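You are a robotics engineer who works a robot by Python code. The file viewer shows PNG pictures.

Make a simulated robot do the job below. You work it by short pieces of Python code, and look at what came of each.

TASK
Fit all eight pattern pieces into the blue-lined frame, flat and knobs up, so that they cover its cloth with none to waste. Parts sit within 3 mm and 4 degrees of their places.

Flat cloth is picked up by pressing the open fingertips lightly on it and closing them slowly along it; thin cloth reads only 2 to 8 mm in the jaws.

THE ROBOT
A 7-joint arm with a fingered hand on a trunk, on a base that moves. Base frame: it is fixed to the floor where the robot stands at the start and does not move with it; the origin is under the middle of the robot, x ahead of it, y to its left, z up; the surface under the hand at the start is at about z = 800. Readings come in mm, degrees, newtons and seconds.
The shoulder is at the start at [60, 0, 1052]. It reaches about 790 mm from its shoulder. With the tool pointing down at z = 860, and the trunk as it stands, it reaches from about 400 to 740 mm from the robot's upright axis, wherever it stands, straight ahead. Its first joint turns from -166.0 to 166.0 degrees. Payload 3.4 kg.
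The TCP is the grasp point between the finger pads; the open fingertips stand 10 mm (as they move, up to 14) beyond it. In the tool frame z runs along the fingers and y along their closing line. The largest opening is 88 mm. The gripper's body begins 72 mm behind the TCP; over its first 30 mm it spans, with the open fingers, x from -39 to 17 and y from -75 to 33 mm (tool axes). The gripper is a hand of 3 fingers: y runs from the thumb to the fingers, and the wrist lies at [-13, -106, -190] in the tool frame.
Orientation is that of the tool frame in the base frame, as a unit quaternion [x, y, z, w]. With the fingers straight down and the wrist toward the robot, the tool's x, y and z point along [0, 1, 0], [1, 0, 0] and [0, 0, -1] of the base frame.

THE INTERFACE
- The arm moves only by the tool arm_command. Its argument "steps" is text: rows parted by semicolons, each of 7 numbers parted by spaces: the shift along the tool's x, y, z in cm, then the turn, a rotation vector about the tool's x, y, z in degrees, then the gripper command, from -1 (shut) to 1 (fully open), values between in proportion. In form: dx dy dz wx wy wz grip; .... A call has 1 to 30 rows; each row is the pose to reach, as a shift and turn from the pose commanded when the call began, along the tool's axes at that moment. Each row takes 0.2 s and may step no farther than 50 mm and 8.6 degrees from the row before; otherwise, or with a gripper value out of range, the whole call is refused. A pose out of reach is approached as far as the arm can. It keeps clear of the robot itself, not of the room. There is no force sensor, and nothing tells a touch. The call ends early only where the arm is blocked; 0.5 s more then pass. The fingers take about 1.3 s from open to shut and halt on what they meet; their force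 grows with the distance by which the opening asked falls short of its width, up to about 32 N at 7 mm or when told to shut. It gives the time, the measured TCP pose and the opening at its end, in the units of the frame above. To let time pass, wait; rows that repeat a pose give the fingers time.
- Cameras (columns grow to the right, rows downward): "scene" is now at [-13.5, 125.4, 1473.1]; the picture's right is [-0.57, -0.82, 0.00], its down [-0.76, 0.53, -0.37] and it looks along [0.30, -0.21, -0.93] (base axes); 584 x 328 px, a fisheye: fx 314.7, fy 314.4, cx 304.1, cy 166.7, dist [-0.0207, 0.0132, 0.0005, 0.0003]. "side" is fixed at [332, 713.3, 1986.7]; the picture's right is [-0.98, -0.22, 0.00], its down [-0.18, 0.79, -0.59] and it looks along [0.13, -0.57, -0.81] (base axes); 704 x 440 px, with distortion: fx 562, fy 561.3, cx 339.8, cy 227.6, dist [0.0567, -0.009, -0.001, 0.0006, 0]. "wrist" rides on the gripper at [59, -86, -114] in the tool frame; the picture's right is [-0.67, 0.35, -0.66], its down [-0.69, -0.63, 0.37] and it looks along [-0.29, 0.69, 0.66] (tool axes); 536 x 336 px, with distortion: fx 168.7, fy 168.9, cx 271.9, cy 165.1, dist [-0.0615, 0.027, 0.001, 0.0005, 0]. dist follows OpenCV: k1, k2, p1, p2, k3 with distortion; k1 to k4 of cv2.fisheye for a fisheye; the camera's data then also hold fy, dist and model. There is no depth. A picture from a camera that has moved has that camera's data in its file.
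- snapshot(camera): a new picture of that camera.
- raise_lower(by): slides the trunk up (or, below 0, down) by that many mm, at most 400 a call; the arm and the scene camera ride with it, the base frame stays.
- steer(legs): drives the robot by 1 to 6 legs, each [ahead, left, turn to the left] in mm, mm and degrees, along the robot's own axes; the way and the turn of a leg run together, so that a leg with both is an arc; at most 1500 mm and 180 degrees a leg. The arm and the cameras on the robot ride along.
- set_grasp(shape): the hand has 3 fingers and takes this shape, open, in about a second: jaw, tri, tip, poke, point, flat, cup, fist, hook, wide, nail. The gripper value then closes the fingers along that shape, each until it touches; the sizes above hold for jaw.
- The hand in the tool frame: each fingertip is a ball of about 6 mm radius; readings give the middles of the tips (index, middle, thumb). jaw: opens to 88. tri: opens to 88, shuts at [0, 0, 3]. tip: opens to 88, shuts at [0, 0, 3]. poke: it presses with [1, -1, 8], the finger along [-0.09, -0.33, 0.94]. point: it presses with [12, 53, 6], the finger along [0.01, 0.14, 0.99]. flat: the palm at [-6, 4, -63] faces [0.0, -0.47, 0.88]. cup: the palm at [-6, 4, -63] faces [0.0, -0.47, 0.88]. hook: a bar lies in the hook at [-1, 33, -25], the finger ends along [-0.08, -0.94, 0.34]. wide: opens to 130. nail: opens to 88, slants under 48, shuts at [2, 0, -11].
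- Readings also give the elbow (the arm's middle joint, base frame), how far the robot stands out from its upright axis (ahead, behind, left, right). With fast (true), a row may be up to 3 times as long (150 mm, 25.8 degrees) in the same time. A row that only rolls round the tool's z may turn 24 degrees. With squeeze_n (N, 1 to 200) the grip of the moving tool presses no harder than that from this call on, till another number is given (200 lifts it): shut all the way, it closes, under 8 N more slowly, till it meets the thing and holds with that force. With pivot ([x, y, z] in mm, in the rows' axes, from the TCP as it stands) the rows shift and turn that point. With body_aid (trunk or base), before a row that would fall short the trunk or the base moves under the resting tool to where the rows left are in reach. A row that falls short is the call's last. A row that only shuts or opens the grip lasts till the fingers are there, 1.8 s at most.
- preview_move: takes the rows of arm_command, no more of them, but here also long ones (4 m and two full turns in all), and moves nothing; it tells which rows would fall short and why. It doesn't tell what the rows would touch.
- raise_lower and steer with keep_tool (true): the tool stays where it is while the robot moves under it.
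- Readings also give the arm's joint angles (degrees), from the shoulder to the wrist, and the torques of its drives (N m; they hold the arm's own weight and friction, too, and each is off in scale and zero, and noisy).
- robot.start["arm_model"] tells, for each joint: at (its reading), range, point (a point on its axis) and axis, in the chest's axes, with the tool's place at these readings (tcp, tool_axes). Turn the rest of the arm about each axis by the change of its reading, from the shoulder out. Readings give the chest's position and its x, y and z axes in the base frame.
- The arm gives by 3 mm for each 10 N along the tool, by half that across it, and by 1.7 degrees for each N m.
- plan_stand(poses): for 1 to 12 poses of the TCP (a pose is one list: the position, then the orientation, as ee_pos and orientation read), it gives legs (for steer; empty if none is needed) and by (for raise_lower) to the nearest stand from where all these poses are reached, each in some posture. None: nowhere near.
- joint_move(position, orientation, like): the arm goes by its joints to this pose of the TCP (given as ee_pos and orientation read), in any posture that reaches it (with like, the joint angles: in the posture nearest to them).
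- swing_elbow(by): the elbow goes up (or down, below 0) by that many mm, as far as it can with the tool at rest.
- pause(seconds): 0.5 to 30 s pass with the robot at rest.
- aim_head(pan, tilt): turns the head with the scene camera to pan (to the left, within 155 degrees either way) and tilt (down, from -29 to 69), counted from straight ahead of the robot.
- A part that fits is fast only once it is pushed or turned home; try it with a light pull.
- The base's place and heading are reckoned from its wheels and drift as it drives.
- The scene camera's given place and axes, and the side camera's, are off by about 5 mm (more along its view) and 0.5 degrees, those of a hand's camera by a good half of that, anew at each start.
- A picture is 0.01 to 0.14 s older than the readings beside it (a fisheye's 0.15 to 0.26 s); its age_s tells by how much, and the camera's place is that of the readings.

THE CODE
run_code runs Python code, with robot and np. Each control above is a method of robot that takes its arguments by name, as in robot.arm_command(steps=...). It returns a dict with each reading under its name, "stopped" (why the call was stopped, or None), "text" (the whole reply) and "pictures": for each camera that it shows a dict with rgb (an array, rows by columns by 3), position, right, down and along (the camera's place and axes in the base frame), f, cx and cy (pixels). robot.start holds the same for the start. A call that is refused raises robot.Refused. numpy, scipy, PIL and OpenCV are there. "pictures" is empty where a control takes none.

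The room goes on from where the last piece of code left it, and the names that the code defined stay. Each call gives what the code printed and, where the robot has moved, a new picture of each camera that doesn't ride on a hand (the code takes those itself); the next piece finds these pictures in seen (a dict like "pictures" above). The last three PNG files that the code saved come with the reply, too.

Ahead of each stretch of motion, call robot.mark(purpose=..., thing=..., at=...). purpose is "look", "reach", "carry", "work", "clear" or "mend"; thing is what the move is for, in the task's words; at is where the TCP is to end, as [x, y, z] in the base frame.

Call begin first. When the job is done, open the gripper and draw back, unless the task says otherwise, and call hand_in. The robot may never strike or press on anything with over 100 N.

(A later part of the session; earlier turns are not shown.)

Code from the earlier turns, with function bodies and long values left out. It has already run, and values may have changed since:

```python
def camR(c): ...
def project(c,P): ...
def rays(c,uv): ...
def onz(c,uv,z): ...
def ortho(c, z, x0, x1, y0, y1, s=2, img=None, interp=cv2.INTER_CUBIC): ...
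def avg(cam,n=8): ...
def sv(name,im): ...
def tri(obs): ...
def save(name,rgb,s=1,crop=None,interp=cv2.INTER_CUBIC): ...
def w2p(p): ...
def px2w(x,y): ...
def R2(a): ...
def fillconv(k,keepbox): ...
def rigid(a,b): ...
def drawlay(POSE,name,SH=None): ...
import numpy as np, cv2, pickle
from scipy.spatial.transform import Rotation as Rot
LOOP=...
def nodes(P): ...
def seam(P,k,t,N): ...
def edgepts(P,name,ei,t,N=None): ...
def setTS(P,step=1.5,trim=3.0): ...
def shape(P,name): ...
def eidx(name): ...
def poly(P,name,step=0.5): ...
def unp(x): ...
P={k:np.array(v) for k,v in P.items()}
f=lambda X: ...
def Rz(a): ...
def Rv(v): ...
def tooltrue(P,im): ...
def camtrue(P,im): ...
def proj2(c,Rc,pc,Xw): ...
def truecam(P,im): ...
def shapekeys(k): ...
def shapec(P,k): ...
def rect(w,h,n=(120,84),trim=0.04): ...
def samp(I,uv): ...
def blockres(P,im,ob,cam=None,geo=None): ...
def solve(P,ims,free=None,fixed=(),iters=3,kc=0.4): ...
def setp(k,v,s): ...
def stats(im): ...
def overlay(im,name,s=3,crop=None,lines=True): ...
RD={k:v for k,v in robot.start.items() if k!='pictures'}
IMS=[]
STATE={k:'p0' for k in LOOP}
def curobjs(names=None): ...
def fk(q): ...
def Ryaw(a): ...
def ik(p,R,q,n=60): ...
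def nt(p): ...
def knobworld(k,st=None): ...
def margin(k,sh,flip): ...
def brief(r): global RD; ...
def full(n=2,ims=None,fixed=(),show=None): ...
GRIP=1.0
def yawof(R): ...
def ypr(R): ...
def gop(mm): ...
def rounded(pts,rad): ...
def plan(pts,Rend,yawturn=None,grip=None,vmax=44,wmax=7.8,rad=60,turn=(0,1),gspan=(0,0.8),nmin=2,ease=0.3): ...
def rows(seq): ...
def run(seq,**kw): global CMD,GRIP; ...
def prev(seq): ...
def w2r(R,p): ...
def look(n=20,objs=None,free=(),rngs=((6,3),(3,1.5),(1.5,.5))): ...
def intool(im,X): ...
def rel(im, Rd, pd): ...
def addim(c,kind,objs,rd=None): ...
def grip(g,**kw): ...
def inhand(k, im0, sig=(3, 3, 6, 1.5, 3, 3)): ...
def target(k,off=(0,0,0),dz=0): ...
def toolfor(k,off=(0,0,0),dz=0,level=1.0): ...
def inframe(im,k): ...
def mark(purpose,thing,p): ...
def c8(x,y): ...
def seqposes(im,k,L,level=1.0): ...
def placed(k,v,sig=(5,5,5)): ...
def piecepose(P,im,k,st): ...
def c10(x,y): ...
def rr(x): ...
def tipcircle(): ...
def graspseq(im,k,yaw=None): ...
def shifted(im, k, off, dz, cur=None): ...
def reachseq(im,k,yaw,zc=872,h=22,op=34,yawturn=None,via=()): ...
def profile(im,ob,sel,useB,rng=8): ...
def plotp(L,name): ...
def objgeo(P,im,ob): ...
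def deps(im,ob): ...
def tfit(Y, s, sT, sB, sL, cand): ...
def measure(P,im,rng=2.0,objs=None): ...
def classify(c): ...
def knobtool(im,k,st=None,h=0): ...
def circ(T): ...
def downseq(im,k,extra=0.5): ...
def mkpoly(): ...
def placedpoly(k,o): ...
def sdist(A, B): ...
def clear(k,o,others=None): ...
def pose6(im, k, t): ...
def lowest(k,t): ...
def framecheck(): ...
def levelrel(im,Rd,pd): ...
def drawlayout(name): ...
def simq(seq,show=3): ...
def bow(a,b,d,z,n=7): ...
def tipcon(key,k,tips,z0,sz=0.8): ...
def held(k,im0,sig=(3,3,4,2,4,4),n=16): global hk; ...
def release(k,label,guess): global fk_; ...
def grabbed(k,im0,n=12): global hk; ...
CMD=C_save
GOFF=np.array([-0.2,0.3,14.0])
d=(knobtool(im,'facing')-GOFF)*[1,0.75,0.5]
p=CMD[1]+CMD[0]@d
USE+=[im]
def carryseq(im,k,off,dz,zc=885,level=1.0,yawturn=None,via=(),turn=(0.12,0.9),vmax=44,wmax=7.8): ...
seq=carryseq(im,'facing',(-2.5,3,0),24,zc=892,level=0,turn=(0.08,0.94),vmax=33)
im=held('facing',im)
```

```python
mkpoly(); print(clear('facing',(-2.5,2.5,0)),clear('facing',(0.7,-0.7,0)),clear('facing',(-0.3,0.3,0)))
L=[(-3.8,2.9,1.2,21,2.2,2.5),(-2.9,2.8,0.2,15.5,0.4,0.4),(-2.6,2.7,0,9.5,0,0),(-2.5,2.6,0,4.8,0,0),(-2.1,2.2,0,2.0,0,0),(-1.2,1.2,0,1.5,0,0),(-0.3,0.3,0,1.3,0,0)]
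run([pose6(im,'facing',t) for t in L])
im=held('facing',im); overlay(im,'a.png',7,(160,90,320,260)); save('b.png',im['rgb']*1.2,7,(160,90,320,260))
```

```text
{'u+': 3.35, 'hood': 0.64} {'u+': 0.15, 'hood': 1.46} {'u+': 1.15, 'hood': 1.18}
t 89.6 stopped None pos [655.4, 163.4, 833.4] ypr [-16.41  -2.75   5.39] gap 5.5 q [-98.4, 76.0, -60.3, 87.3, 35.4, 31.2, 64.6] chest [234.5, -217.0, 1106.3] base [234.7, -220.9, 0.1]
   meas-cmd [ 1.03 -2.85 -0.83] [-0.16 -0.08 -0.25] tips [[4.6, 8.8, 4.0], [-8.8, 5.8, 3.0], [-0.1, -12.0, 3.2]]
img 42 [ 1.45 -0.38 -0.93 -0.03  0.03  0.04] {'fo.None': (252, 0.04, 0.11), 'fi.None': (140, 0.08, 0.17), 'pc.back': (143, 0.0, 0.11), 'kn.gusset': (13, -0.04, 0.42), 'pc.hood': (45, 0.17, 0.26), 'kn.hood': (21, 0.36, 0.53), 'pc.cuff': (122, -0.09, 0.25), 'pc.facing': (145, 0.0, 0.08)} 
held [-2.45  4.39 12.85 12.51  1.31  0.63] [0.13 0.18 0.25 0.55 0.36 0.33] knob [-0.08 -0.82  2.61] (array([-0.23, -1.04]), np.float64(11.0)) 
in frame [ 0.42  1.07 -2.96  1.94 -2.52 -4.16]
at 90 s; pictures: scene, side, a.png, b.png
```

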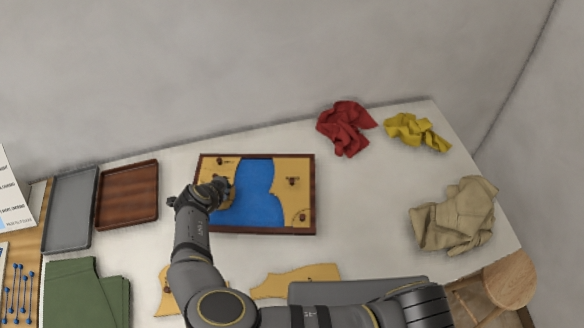

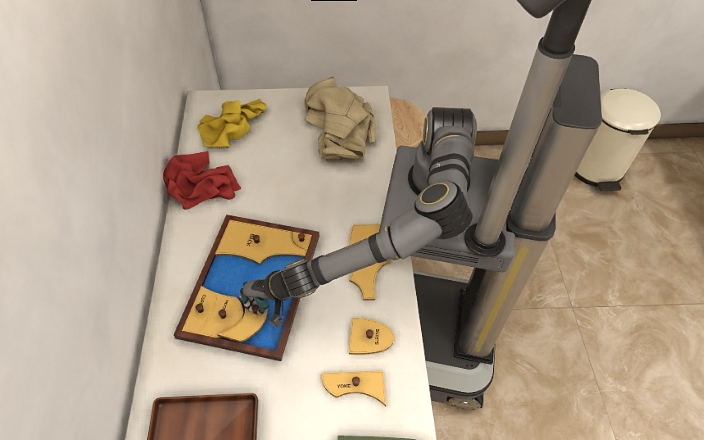

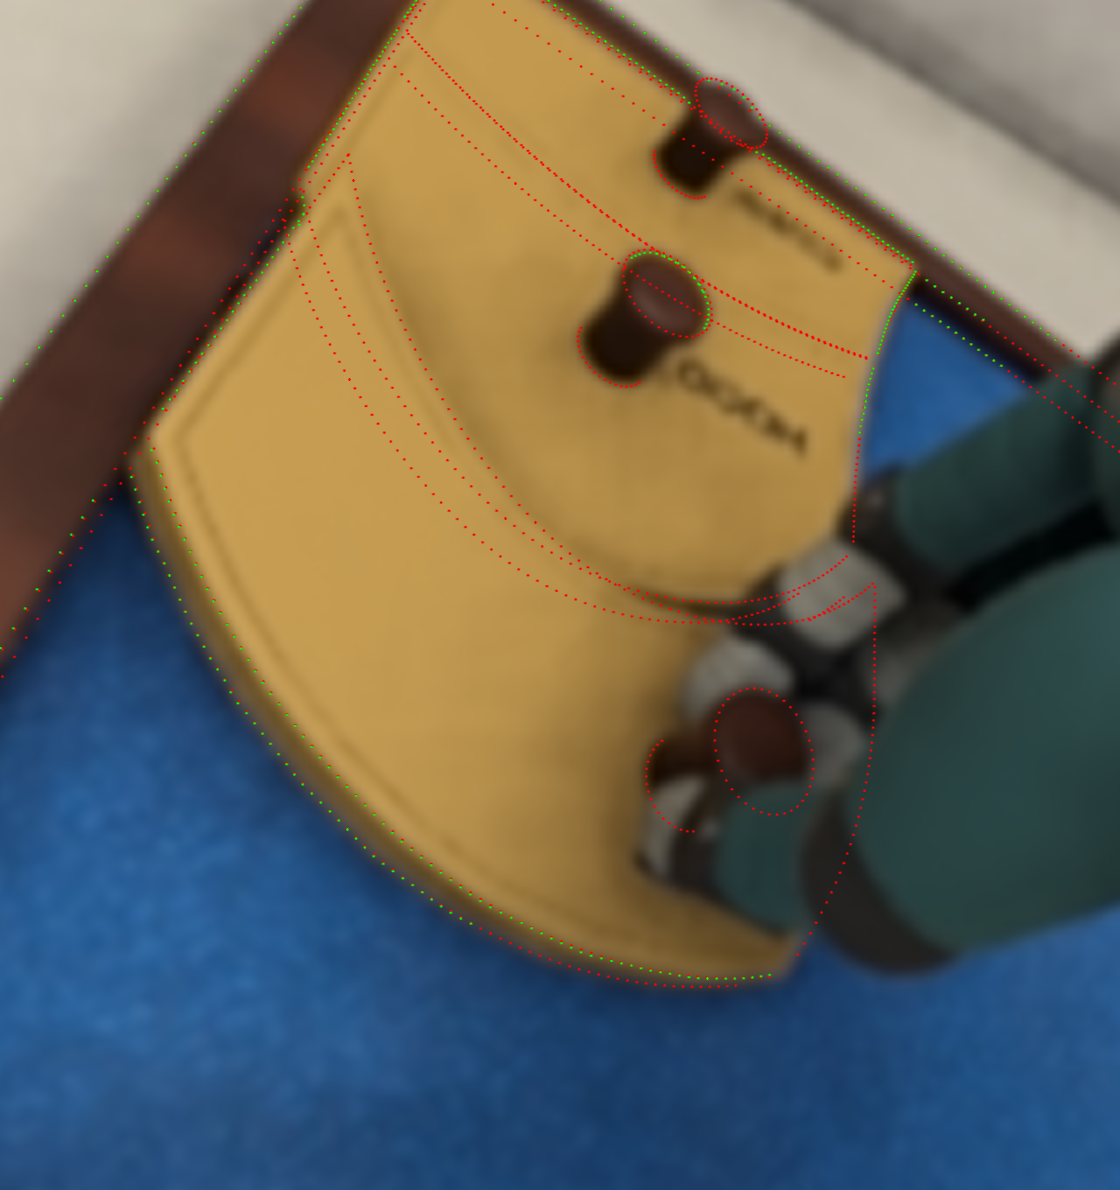

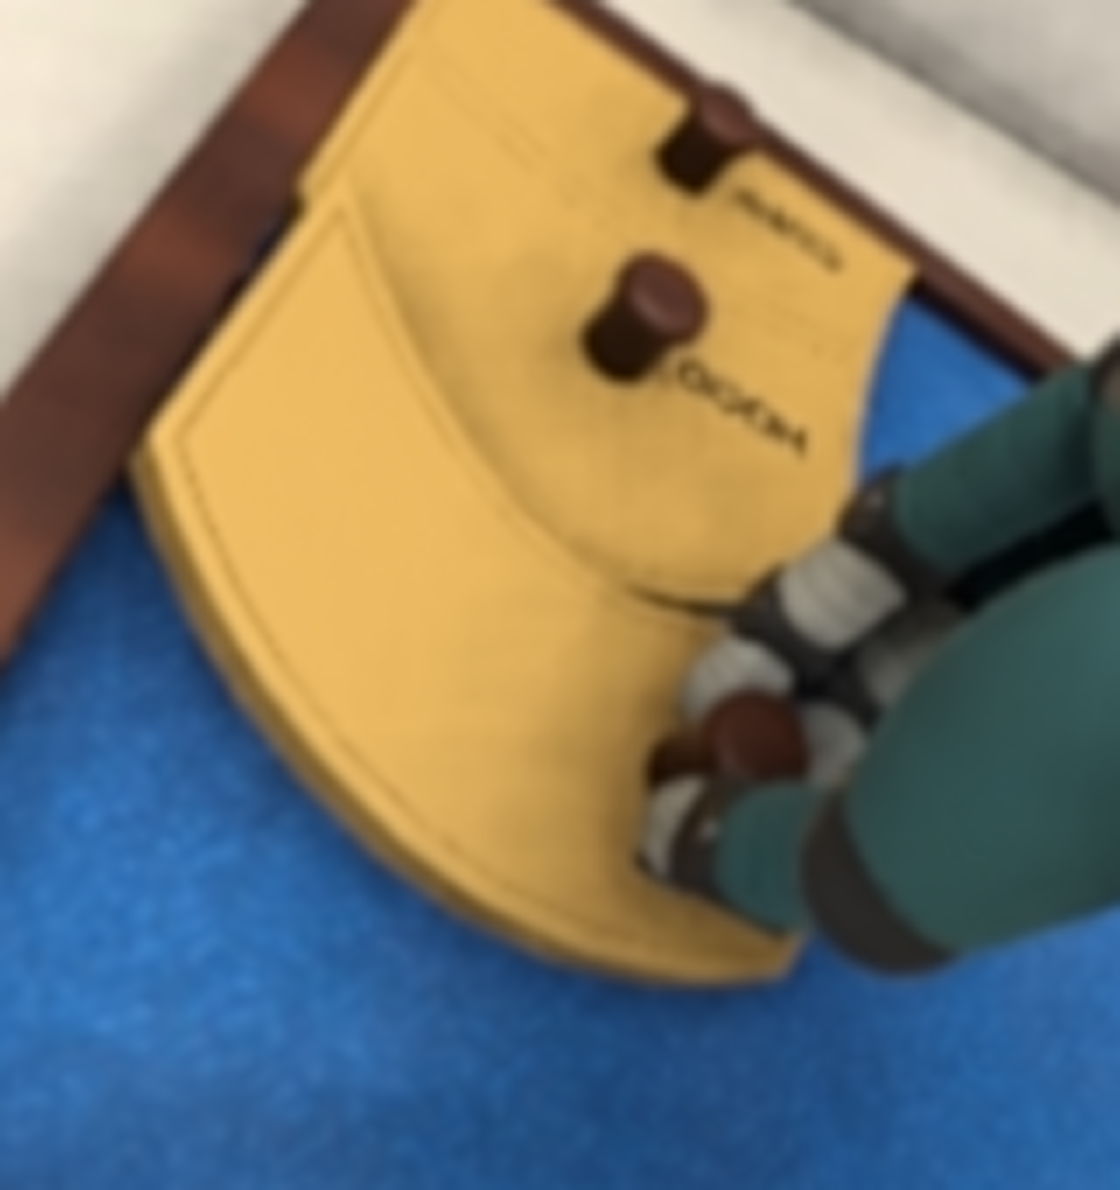

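```python
sS=addim(avg('side',8),'side',curobjs()); sS['tim']=im; measure(P,sS,1.5); print(stats(sS))
overlay(sS,'a.png',12,(175,275,295,370))
c=inframe(im,'facing'); print(clear('facing',c[:3]),lowest('facing',c))
for o in [(-1,2,-1),(-1,3,0),(-1,4,0),(-1.2,4.5,0),(-0.5,3,0),(-1,4,-1),(-1,4,1)]: print(o,clear('facing',o))
```

```text
{'fo.None': (369, 0.0, 0.13), 'fi.None': (112, -0.01, 0.14), 'pc.back': (148, -0.07, 0.12), 'kn.back': (23, 0.21, 0.31), 'pc.front': (236, -0.01, 0.21), 'pc.sleeve': (209, -0.04, 0.25), 'kn.sleeve': (39, 0.05, 0.2), 'kn.gusset': (10, 0.11, 0.18), 'pc.yoke': (247, 0.0, 0.22), 'kn.yoke': (40, -0.04, 0.1), 'pc.facing': (67, -0.79, 1.17), 'kn.facing': (14, 0.07, 0.18), 'pc.hood': (35, -1.02, 1.58), 'kn.hood': (38, 0.07, 0.17), 'pc.cuff': (22, -1.08, 1.61), 'kn.cuff': (38, -0.01, 0.28)}
{'u+': 1.02, 'hood': -2.98} (np.float64(-0.3), np.float64(10.7))
(-1, 2, -1) {'u+': 2.02, 'hood': -0.18}
(-1, 3, 0) {'u+': 1.85, 'hood': 2.15}
(-1, 4, 0) {'u+': 1.85, 'hood': 2.74}
(-1.2, 4.5, 0) {'u+': 2.05, 'hood': 2.87}
(-0.5, 3, 0) {'u+': 1.35, 'hood': 2.56}
(-1, 4, -1) {'u+': 2.02, 'hood': 0.97}
(-1, 4, 1) {'u+': 0.91, 'hood': 4.49}
at 90 s; pictures: a.png
```

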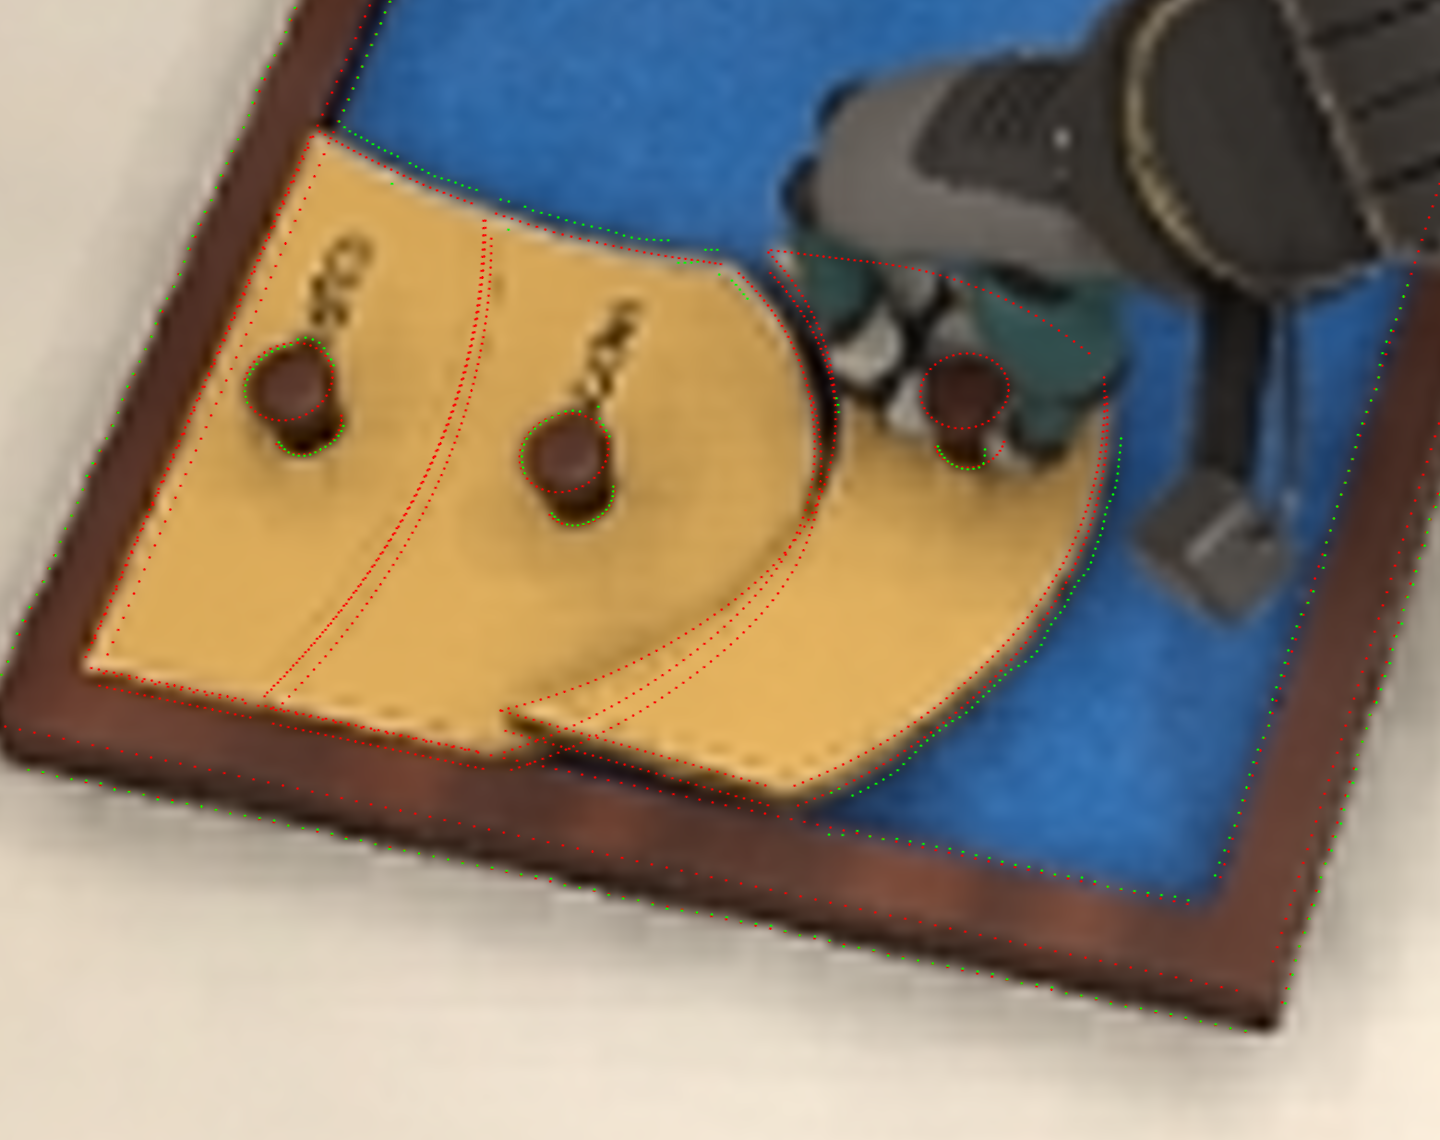

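```python
for o in [(-2,5,0),(-2,5,2),(-2,5,-1)]: print(o,clear('facing',o))
mark('mend','COLLAR pattern piece',CMD[1]+[-3,-2,-1])
L=[(-0.8,3,-1.5,3.0,-2.5,-4.0),(-2,5,0,3.0,-2.0,-3.2),(-2,5,0,1.8,-1,-1.6),(-1.8,4.6,0,0.5,0,0)]
run([pose6(im,'facing',t) for t in L])
im=held('facing',im); overlay(im,'a.png',7,(160,90,320,260))
```

```text
(-2, 5, 0) {'u+': 2.85, 'hood': 2.53}
(-2, 5, 2) {'u+': 0.82, 'hood': 5.25}
(-2, 5, -1) {'u+': 3.02, 'hood': 0.76}
t 90.8 stopped None pos [653.7, 163.2, 830.9] ypr [-13.24  -1.48   0.58] gap 5.5 q [-96.7, 75.5, -59.3, 84.6, 33.1, 34.4, 60.8] chest [234.8, -216.7, 1106.2] base [234.7, -220.9, 0.1]
   meas-cmd [ 2.37 -2.   -1.66] [-0.29 -0.08 -0.11] tips [[4.6, 8.8, 4.0], [-8.8, 5.8, 3.0], [-0.1, -12.0, 3.2]]
img 44 [ 0.63  0.42 -0.53 -0.01  0.03  0.1 ] {'fo.None': (227, 0.04, 0.13), 'fi.None': (128, 0.11, 0.19), 'pc.back': (161, -0.02, 0.08), 'pc.gusset': (23, -0.34, 0.57), 'pc.hood': (45, 0.2, 0.29), 'kn.hood': (21, 0.28, 0.42), 'pc.cuff': (122, -0.14, 0.29), 'pc.facing': (167, 0.01, 0.09)} 
held [-2.22  4.43 12.57 12.58  1.15  0.94] [0.12 0.17 0.19 0.44 0.26 0.27] knob [ 0.19 -0.88  2.69] (array([-0.23, -1.04]), np.float64(11.0)) 
in frame [-0.75  3.63 -0.17  0.64 -0.17  0.31]
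at 91 s; pictures: scene, side, a.png
```

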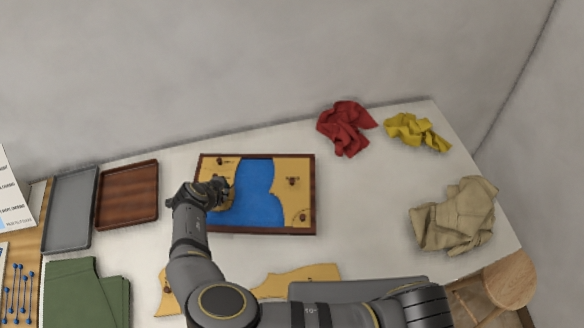

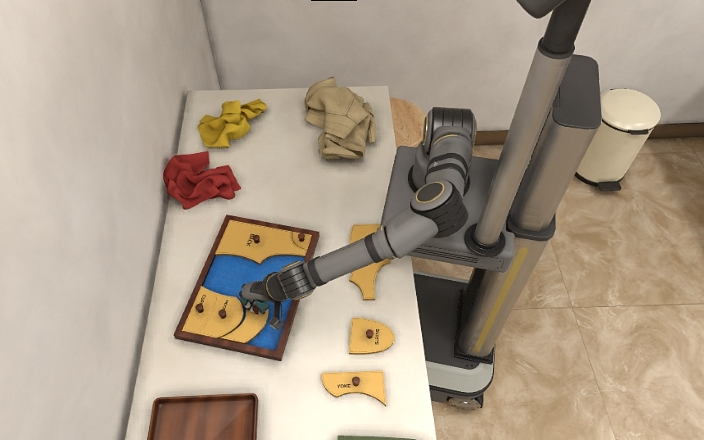

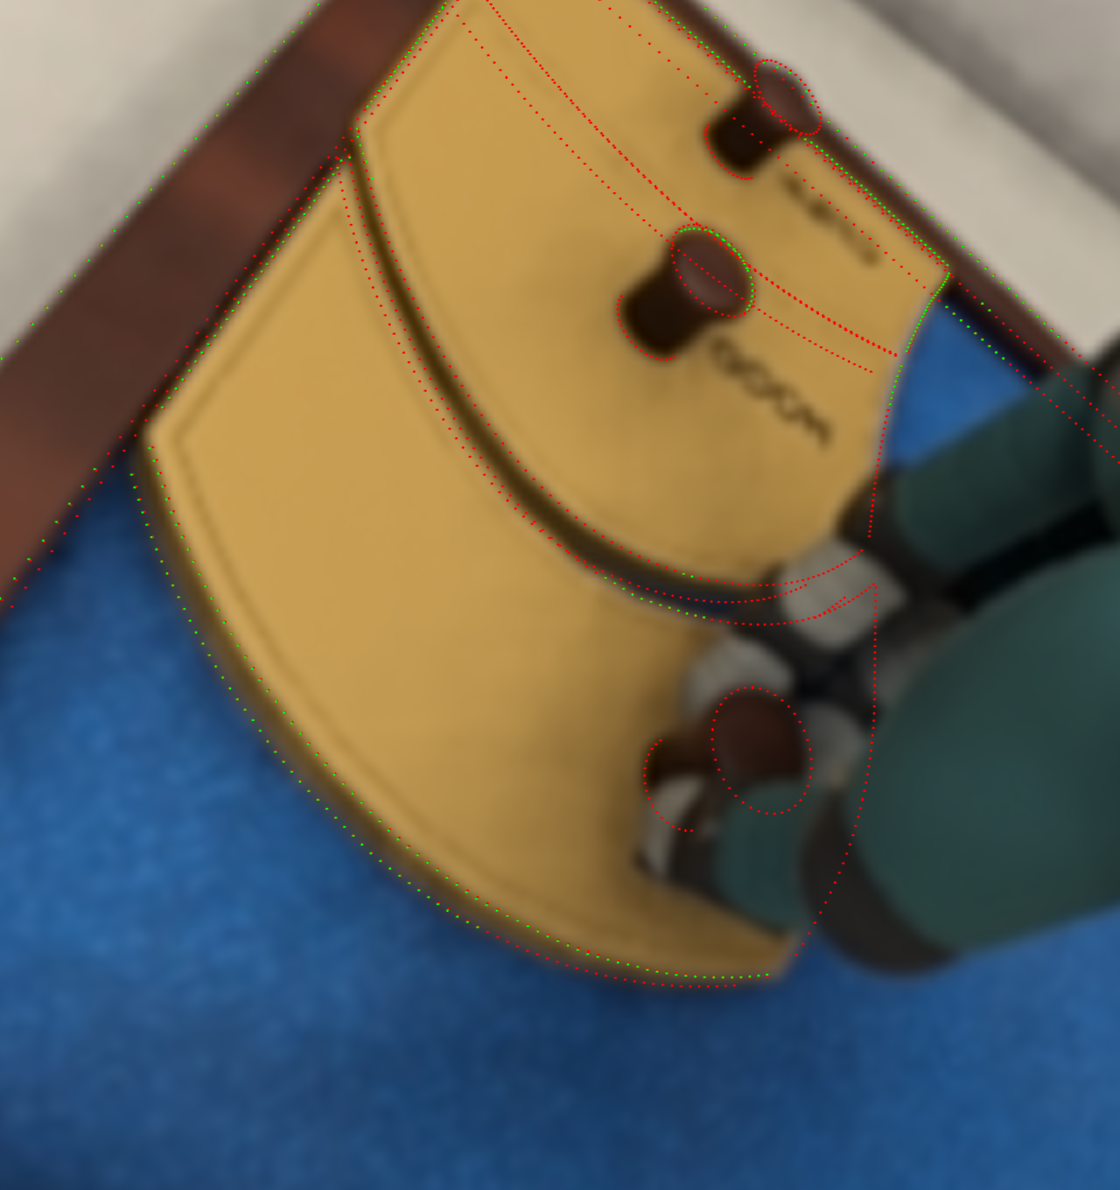

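```python
USE+=[IMS[41],im]
seq=[pose6(im,'facing',t) for t in [(0,1.6,0,0.6,0,0),(0.8,-0.6,0,0.4,0,0)]]
mark('carry','COLLAR pattern piece',seq[-1][1]); run(seq)
im=held('facing',im); c=inframe(im,'facing'); print(clear('facing',c[:3]))
if abs(c[0]-0.7)<0.7 and abs(c[1]+0.6)<1.0 and abs(c[2])<0.6:
    im=release('facing','COLLAR pattern piece',c[:3])
overlay(im,'a.png',7,(160,90,320,260))
```

```text
t 91.5 stopped None pos [657.8, 164.4, 831.2] ypr [-12.68  -1.34   1.13] gap 5.5 q [-95.8, 75.4, -58.9, 84.2, 33.2, 33.6, 60.2] chest [234.8, -216.7, 1106.3] base [234.7, -220.9, 0.1]
   meas-cmd [ 2.2  -2.26 -1.1 ] [-0.03 -0.24  0.3 ] tips [[4.6, 8.8, 4.0], [-8.8, 5.8, 3.0], [-0.1, -12.0, 3.2]]
img 45 [ 0.62  0.74 -0.3  -0.09  0.14  0.03] {'fo.None': (201, 0.0, 0.11), 'fi.None': (130, 0.08, 0.2), 'pc.back': (181, -0.02, 0.08), 'pc.gusset': (25, -0.32, 0.58), 'pc.hood': (36, 0.22, 0.33), 'kn.hood': (21, 0.3, 0.45), 'pc.cuff': (123, -0.09, 0.32), 'pc.facing': (153, 0.01, 0.1)} 
held [-2.32  4.45 12.44 12.19  0.44  1.48] [0.12 0.18 0.18 0.55 0.37 0.29] knob [ 0.18 -1.02  2.28] (array([-0.23, -1.04]), np.float64(11.0)) 
in frame [ 0.42 -0.07  0.17  0.53 -0.8   0.59]
{'u+': 0.4, 'hood': 1.87}
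t 92.9 stopped None pos [657.8, 164.5, 831.2] ypr [-12.68  -1.34   1.13] gap 29.1 q [-95.8, 75.4, -58.9, 84.2, 33.2, 33.6, 60.2] chest [234.8, -216.7, 1106.2] base [234.7, -220.9, 0.1]
   meas-cmd [ 2.2  -2.16 -1.1 ] [-0.03 -0.24  0.3 ] tips [[4.8, 20.8, 2.7], [-9.0, 20.1, 3.3], [0.5, -22.0, 2.4]]
img 46 corr [ 0.7   0.75 -0.24 -0.05  0.18  0.03] {'fo.None': (198, 0.01, 0.1), 'fi.None': (130, 0.04, 0.2), 'pc.back': (172, -0.03, 0.09), 'pc.gusset': (37, -0.18, 0.36), 'pc.facing': (134, 0.01, 0.1), 'kn.facing': (18, 0.59, 0.99), 'pc.hood': (36, 0.21, 0.31), 'kn.hood': (21, 0.24, 0.35), 'pc.cuff': (124, -0.1, 0.33)}
facing [ 0.43 -0.2   0.23] {'u+': 0.35, 'hood': 1.9}
at 93 s; pictures: scene, side, a.png
```

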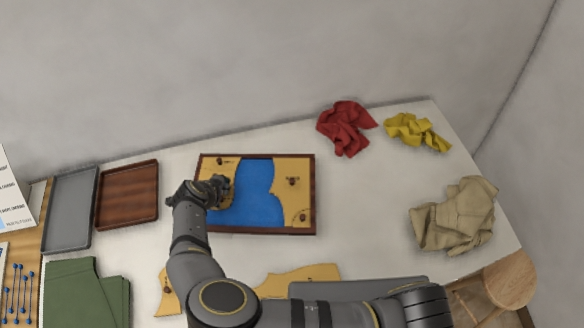

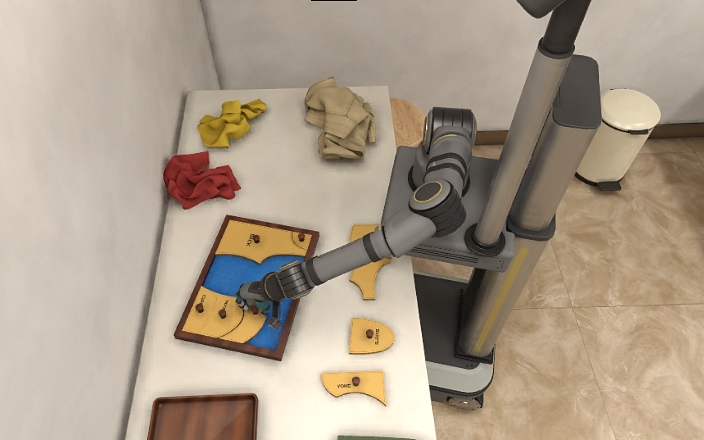

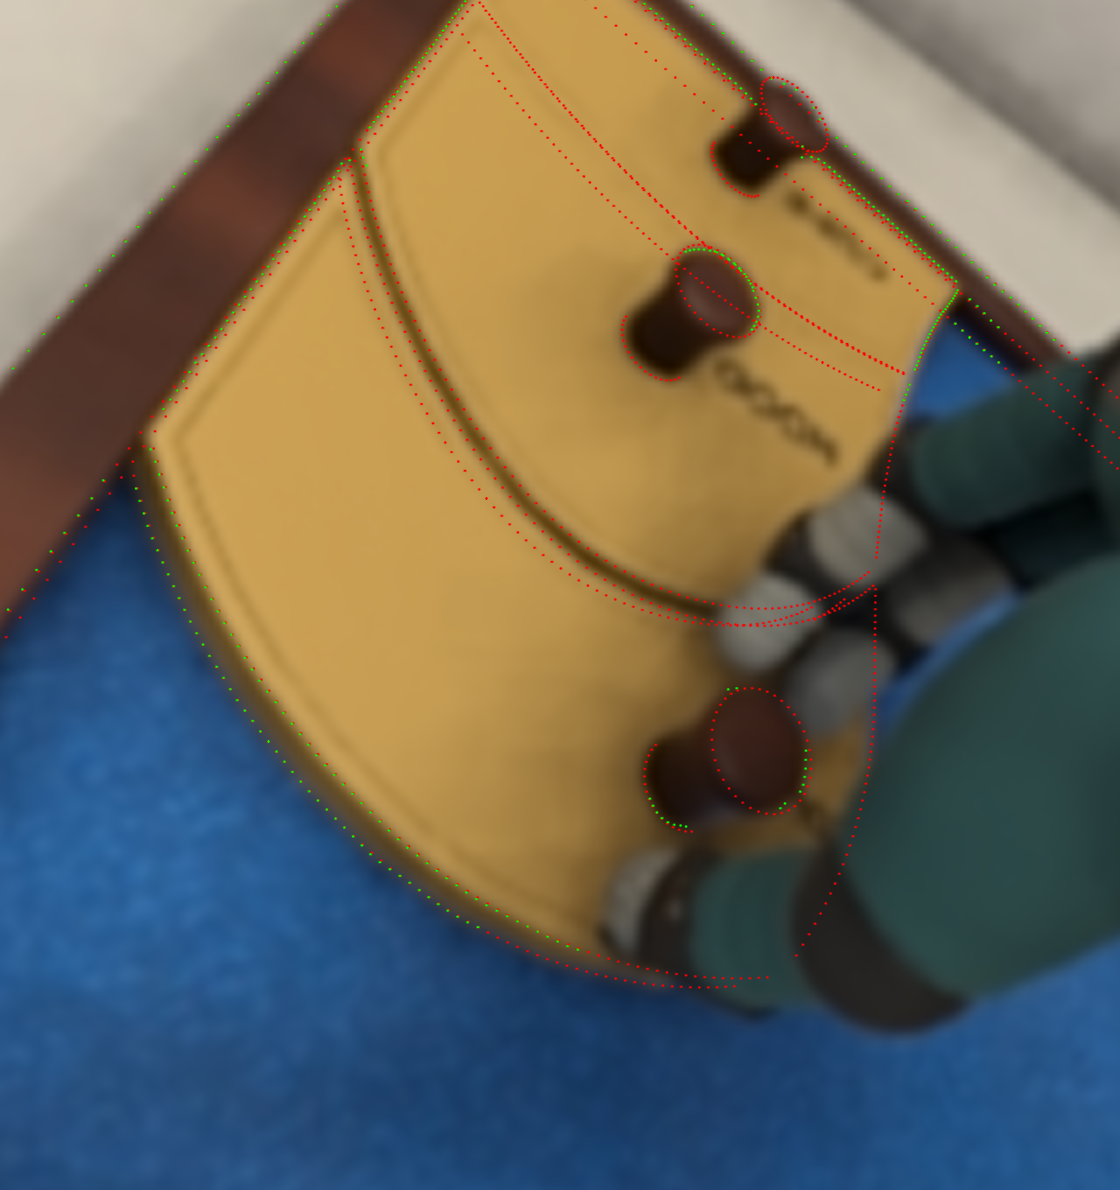

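```python
sd=full(1,USE,show=['WH','gap']); mkpoly(); print({k:P[STATE[k]+'_'+k] for k in LOOP if STATE[k][0]=='f'})
LEG=np.array([-165.,241,0])
ky=knobworld('yoke'); Rd=Ryaw(97); R,p=rel(im,Rd,np.r_[ky[:2],882]-LEG); R=Ryaw(yawof(R)); a=CMD[1].copy(); a[2]=882
seq=plan([a,p],R,grip=gop(34),rad=35,turn=(0.08,1)); prev(seq); simq(seq,4)
```

```text
WH [321.04 220.83] [0.2  0.15]
gap [1.19 1.09] [0.05 0.05]
{'back': array([-0.51, -1.  ,  0.01]), 'gusset': array([-0.63, -0.19,  0.11]), 'facing': array([ 0.45, -0.  ,  0.14]), 'hood': array([ 0.97, -1.89, -0.03]), 'cuff': array([ 0.84, -1.14,  0.08])}
18 every row is in reach
fingertips at the last pose, as now bent (base frame): [[554.0, 57.0, 879.0], [568.0, 58.0, 879.0], [564.0, 14.0, 879.0]]
    [-96.  74. -59.  84.  33.  34.  59.]
    [-89.  49. -45. 103.  27.  11.  25.]
    [-42.  28.   2. 121.  -1.  -6.   1.]
    [ 18.  38.  54. 127. -40.   3. -12.]
    [ 36.  60.  70. 125. -47.  25. -38.]
at 93 s; pictures: scene, side
```

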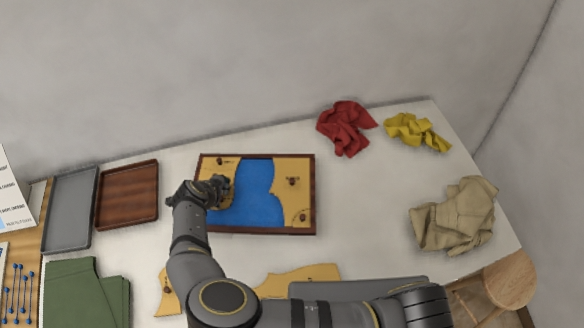

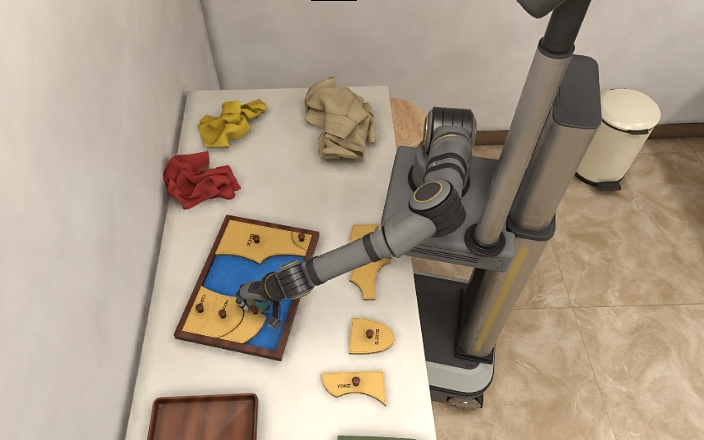

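```python
mark('reach','YOKE pattern piece',np.r_[ky[:2],819]); run(seq)
w0=robot.snapshot(camera='wrist')['pictures']['wrist']; e0=np.array(RD['ee_pos'])
r=robot.steer(legs=[[-165,241,0]]); brief(r)
w1=robot.snapshot(camera='wrist')['pictures']['wrist']; dyaw=Rot.from_matrix(camR(w1).T@camR(w0)).as_rotvec(degrees=True); print('turned',dyaw)
CMD=[Rz(dyaw[2])@CMD[0],CMD[1]+np.array(RD['ee_pos'])-e0]
STAND=2; setp('st2',P['st1'],[8,8,.8])
im=look(free=['st2'],rngs=((8,4),(5,2),(3,1.5),(2,1),(1.5,.5))); print(P['st2'],'knob in tool',knobtool(im,'yoke'))
overlay(im,'a.png',3)
```

```text
t 97.7 stopped None pos [562.3, 35.7, 882.3] ypr [96.54  0.01 -0.23] gap 32.6 q [36.2, 59.4, 70.3, 124.7, -46.4, 24.7, -38.9] chest [235.4, -216.6, 1105.1] base [234.7, -220.9, 0.1]
   meas-cmd [ 1.96 -2.24 -1.45] [ 0.01 -0.23 -0.25] tips [[4.5, 22.8, 3.1], [-10.1, 23.3, 3.5], [-0.1, -23.2, 3.2]]
t 100.0 stopped None pos [400.5, 278.8, 883.0] ypr [96.42  0.01 -0.23] gap 32.6 q [36.1, 59.4, 70.3, 124.7, -46.4, 24.7, -38.8] chest [74.0, 25.7, 1105.2] base [71.3, 24.9, 0.1]
turned [ 0.03 -0.12 -0.15]
img 47 corr [-0.01  0.02 -0.34  0.26  0.28 -0.  ] {'fo.None': (25, 0.0, 0.02), 'pc.sleeve': (100, -0.18, 0.3), 'kn.sleeve': (19, -0.4, 0.6), 'pc.yoke': (209, -0.08, 0.17), 'kn.yoke': (16, 0.09, 0.46)}
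[-3.25  0.27 -0.11] knob in tool [ 3.54 -3.4  77.49]
at 100 s; pictures: scene, side, a.png
```

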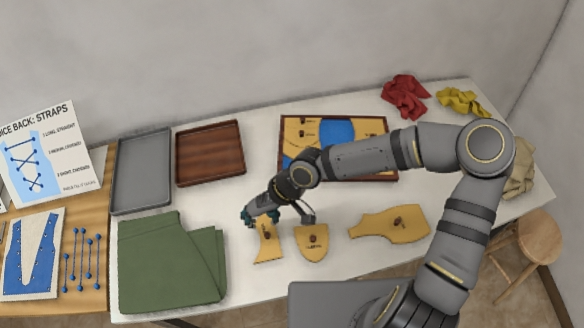

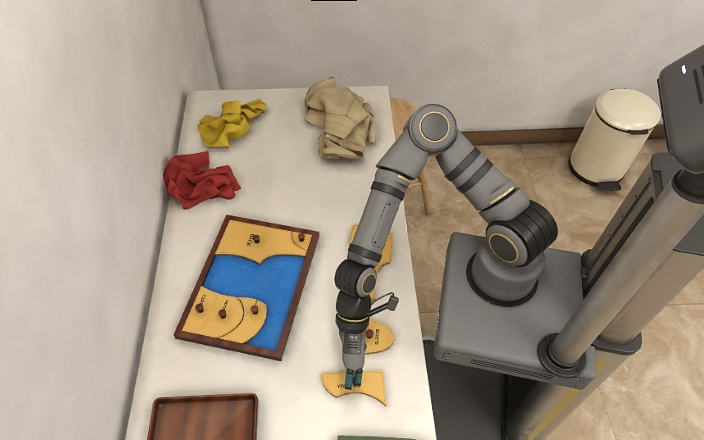

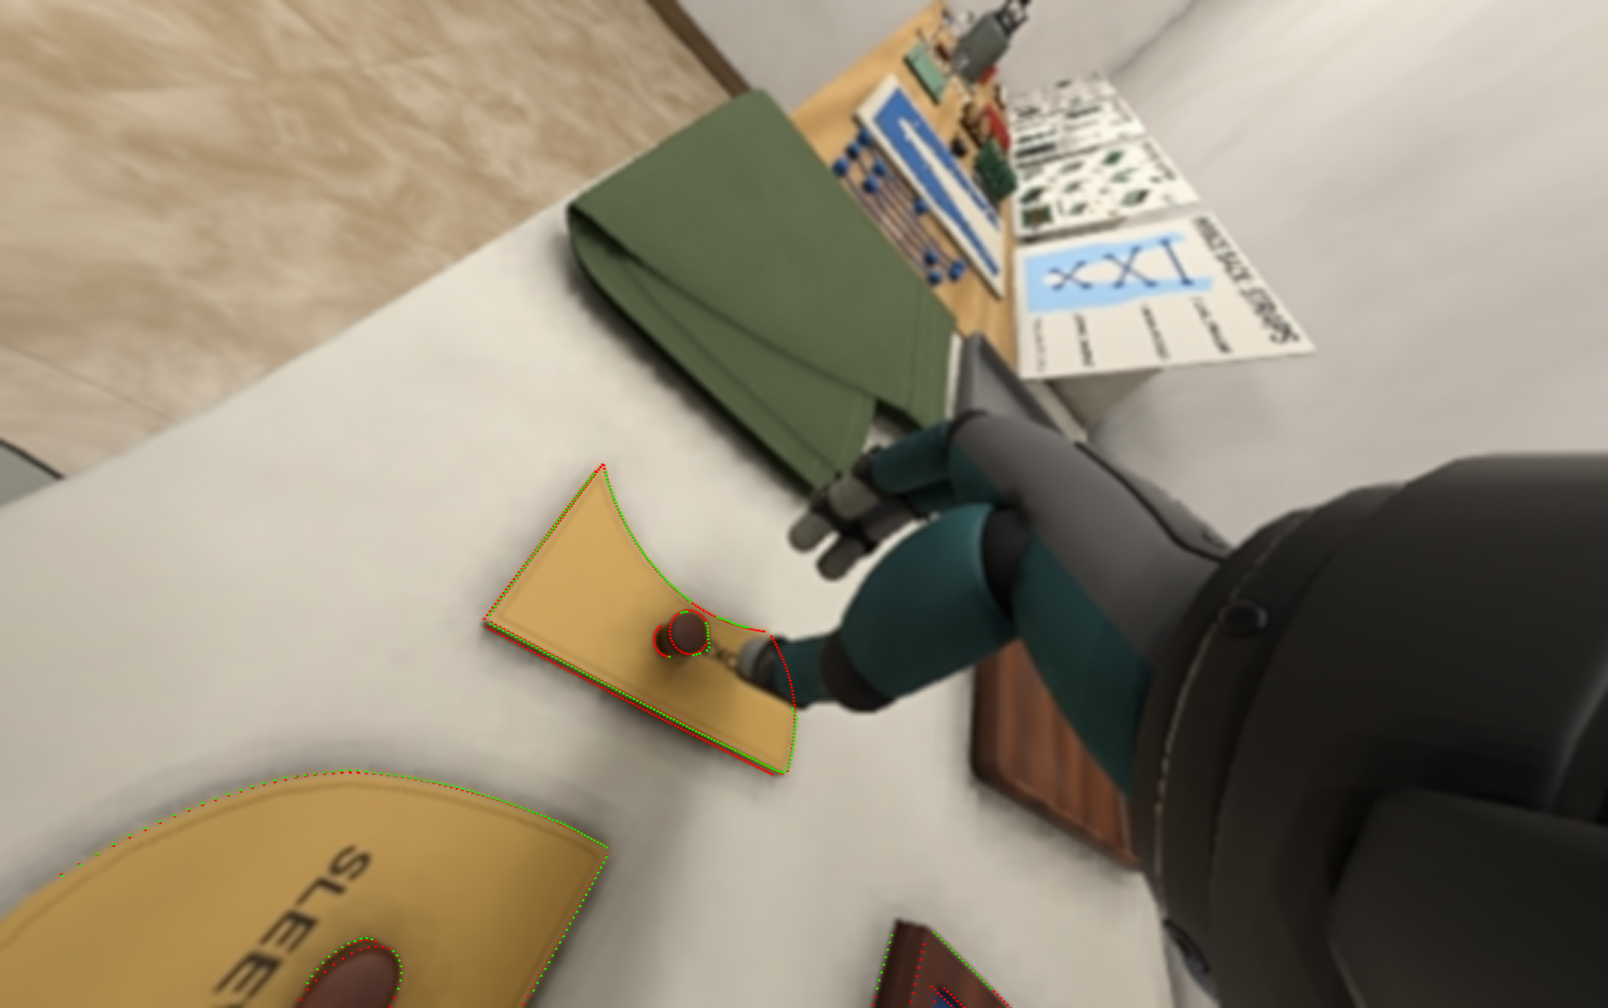

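```python
USE+=[im]; sd=full(2,USE,show=['WH','gap','st2']); mkpoly(); print(stats(im),knobtool(im,'yoke'))
GOFF=np.array([-0.2,0.3,14.0])
R,p=tooltrue(P,im); Rd=Ryaw(yawof(R)); Rc,pc=rel(im,Rd,knobworld('yoke')-Rd@GOFF+[0,0,0.8])
seq=plan([pc+[0,0,28],pc],Rc,vmax=18,rad=20,turn=(0,0.6)); run(seq)
im=look(12,rngs=((4,2),(3,1.5),(2,1),(1.5,.5))); print('knob in tool',knobtool(im,'yoke'))
overlay(im,'a.png',6,(150,110,350,290))
```

```text
WH [321.05 220.81] [0.2  0.15]
gap [1.19 1.09] [0.05 0.05]
st2 [-3.46  0.38 -0.11] [1.28 1.48 0.16]
{'fo.None': (26, -0.0, 0.05), 'pc.sleeve': (100, -0.02, 0.14), 'kn.sleeve': (19, -0.05, 0.08), 'pc.yoke': (208, 0.02, 0.08), 'kn.yoke': (17, -0.0, 0.19)} [ 3.56 -4.06 77.02]
t 101.4 stopped None pos [399.4, 273.0, 819.9] ypr [96.42  0.01 -0.23] gap 32.6 q [29.6, 64.1, 58.3, 122.6, -51.7, 16.4, -40.0] chest [74.3, 25.4, 1105.3] base [71.5, 24.8, 0.1]
   meas-cmd [ 3.92 -3.51 -2.31] [ 0.19 -0.36 -0.21] tips [[4.5, 22.8, 3.1], [-10.1, 23.3, 3.5], [-0.1, -23.2, 3.2]]
img 48 corr [ 0.93 -0.49  0.13  0.2   0.03 -0.01] {'fo.None': (9, 0.01, 0.06), 'pc.sleeve': (90, 0.0, 0.17), 'pc.yoke': (196, 0.07, 0.12), 'kn.yoke': (9, 0.21, 0.31)}
knob in tool [ 1.34  0.31 14.26]
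at 101 s; pictures: scene, side, a.png
```

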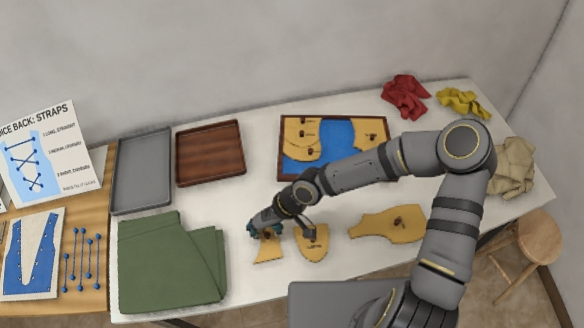

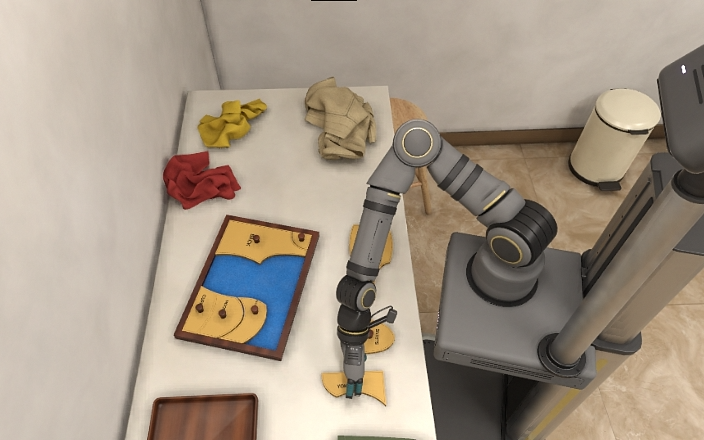

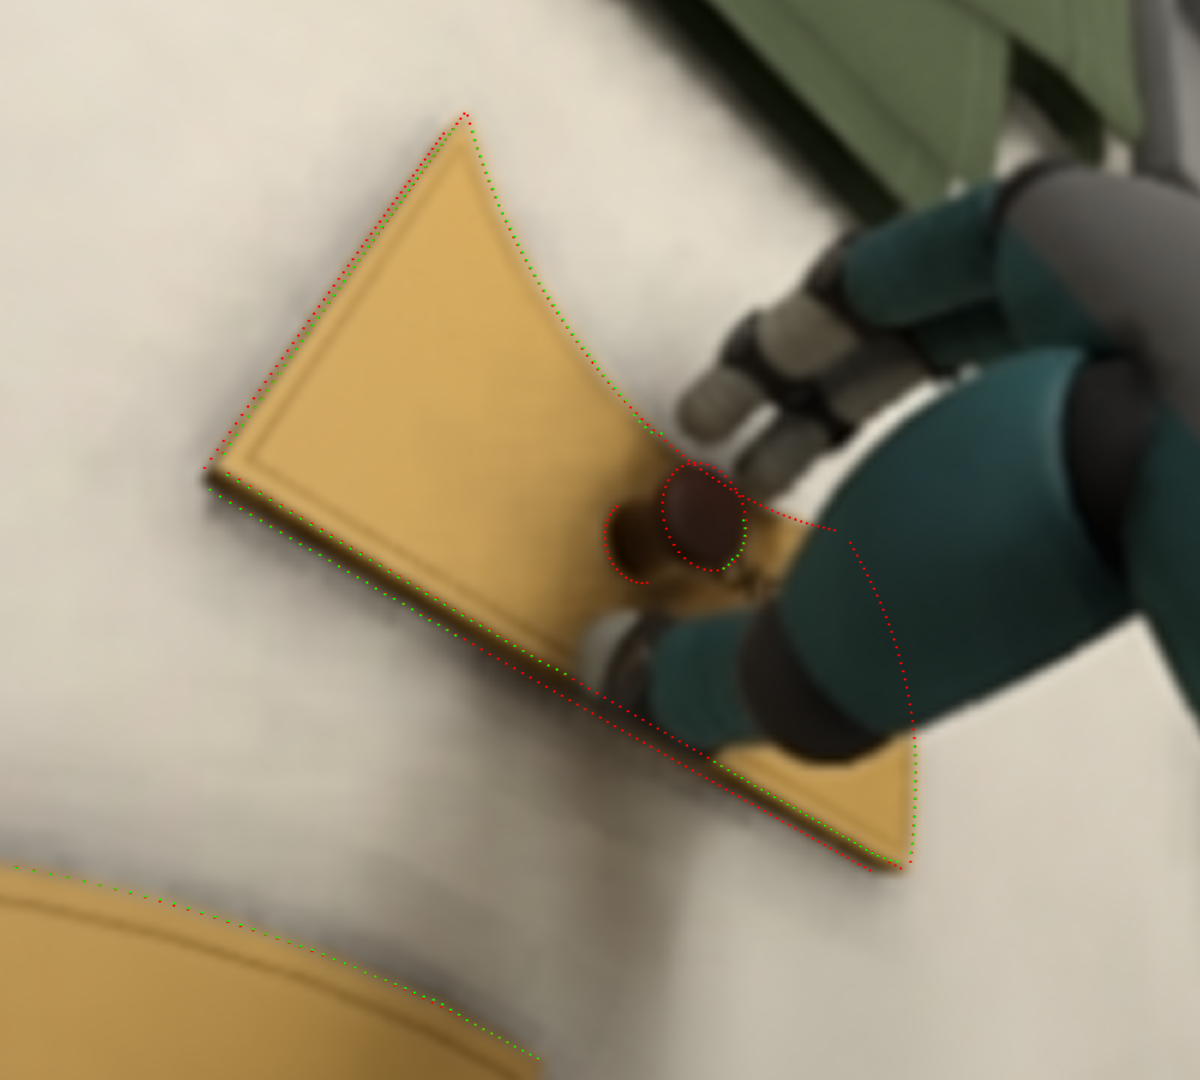

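```python
USE+=[im]
d=(knobtool(im,'yoke')-GOFF)*[1,0.75,0]; p=CMD[1]+CMD[0]@d
run([(CMD[0],p,GRIP),(CMD[0],p,-1)],squeeze_n=5); im=grabbed('yoke',im); USE+=[im]
seq=carryseq(im,'yoke',(-1,-1,0),20,zc=886,level=0,turn=(0.08,0.94),vmax=36); prev(seq); simq(seq,4)
for o in [(0,0,0),(-1,0,0),(-1,-1,0),(1,1,0),(0.5,0.5,0),(0,0,0.5),(0,0,-0.5)]: print(o,clear('yoke',o))
```

```text
t 103.2 stopped None pos [397.8, 273.8, 820.5] ypr [96.42  0.01 -0.23] gap 8.2 q [29.3, 63.7, 58.0, 122.9, -51.8, 16.0, -39.6] chest [74.2, 25.4, 1105.2] base [71.5, 24.8, 0.1]
   meas-cmd [ 3.85 -2.54 -1.71] [ 0.19 -0.36 -0.21] tips [[4.5, 13.3, 2.3], [-9.9, 9.2, 4.1], [0.6, -8.4, 2.0]]
img 49 [ 0.24  0.08 -0.33  0.03 -0.03 -0.03] {'fo.None': (7, 0.05, 0.1), 'pc.sleeve': (89, -0.01, 0.12), 'pc.yoke': (232, -0.01, 0.06)} 
held [ 1.77  1.99  6.97 14.13  0.71 -0.16] knob in tool [-0.47  2.52  4.19] (array([-0.34,  2.97]), np.float64(11.4))
18 every row is in reach
fingertips at the last pose, as now bent (base frame): [[622.0, 184.0, 851.0], [616.0, 169.0, 850.0], [600.0, 182.0, 852.0]]
    [ 30.  61.  60. 124. -50.  16. -38.]
    [ 28.  36.  57. 131. -38.   2. -14.]
    [ -0.  27.  24. 126. -17.  -5.  -2.]
    [-38.  33. -19. 113.  10.  -0.   8.]
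    [-52.  47. -35. 105.  21.   4.  21.]
(0, 0, 0) {'u+': 1.03, 'v+': 0.99, 'facing': 0.73}
(-1, 0, 0) {'u+': 2.03, 'v+': 0.99, 'facing': -0.0}
(-1, -1, 0) {'u+': 2.03, 'v+': 1.99, 'facing': -0.68}
(1, 1, 0) {'u+': 0.03, 'v+': -0.01, 'facing': 1.93}
(0.5, 0.5, 0) {'u+': 0.53, 'v+': 0.49, 'facing': 1.44}
(0, 0, 0.5) {'u+': 0.61, 'v+': 0.49, 'facing': 0.95}
(0, 0, -0.5) {'u+': 0.85, 'v+': 0.42, 'facing': 0.04}
at 103 s; pictures: scene, side
```

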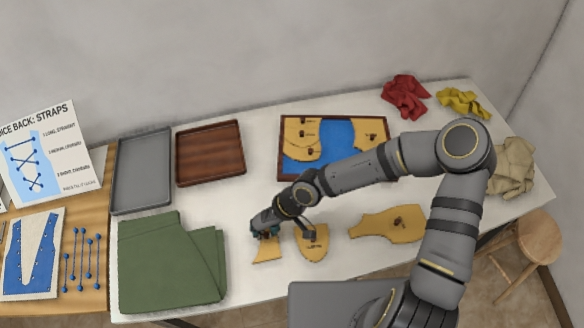

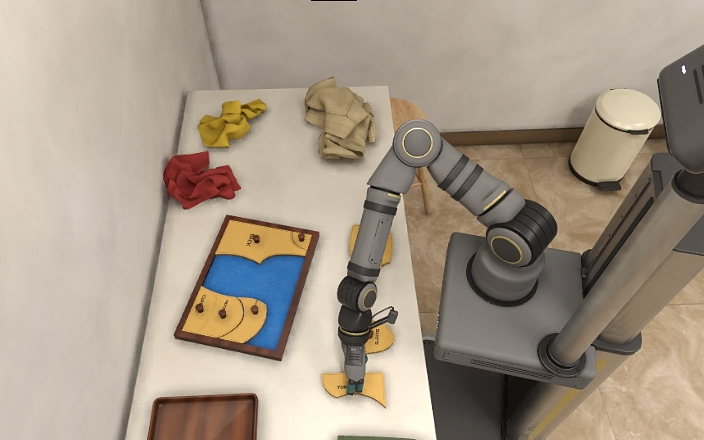

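```python
import inspect
mark('carry','YOKE pattern piece',seq[-1][1]-[0,0,20]); run(seq); im=held('yoke',im)
overlay(im,'w.png',2.5)
```

```text
t 107.3 stopped None pos [608.9, 180.6, 852.5] ypr [-7.46 -0.13  0.5 ] gap 9.1 q [-51.0, 47.0, -33.8, 104.9, 21.0, 3.5, 20.2] chest [74.3, 25.9, 1105.3] base [71.5, 24.8, 0.1]
   meas-cmd [ 2.75 -3.32 -2.03] [ 0.11 -0.33 -0.23] tips [[5.4, 12.0, 3.3], [-8.8, 8.6, 2.3], [0.6, -8.4, 2.0]]
img 50 [ 0.62  0.05 -0.06 -0.04 -0.08 -0.06] {'fo.None': (231, -0.07, 0.12), 'fi.None': (100, -0.03, 0.07), 'pc.back': (138, -0.03, 0.1), 'pc.gusset': (10, -0.35, 0.52), 'kn.facing': (5, -0.38, 0.92), 'pc.hood': (6, -0.01, 0.03), 'kn.hood': (21, 0.22, 0.33), 'pc.cuff': (30, 0.0, 0.09), 'pc.facing': (4, -0.02, 0.64), 'pc.yoke': (176, 0.0, 0.09)} 
held [ 1.86  3.    8.58 14.13  2.6   1.68] [0.09 0.22 0.17 0.55 0.43 0.39] knob [0.06 1.9  4.28] (array([0.18, 2.46]), np.float64(10.9)) 
in frame [-2.62  0.55  1.57 21.09  2.62  0.87]
at 107 s; pictures: scene, side, w.png
```

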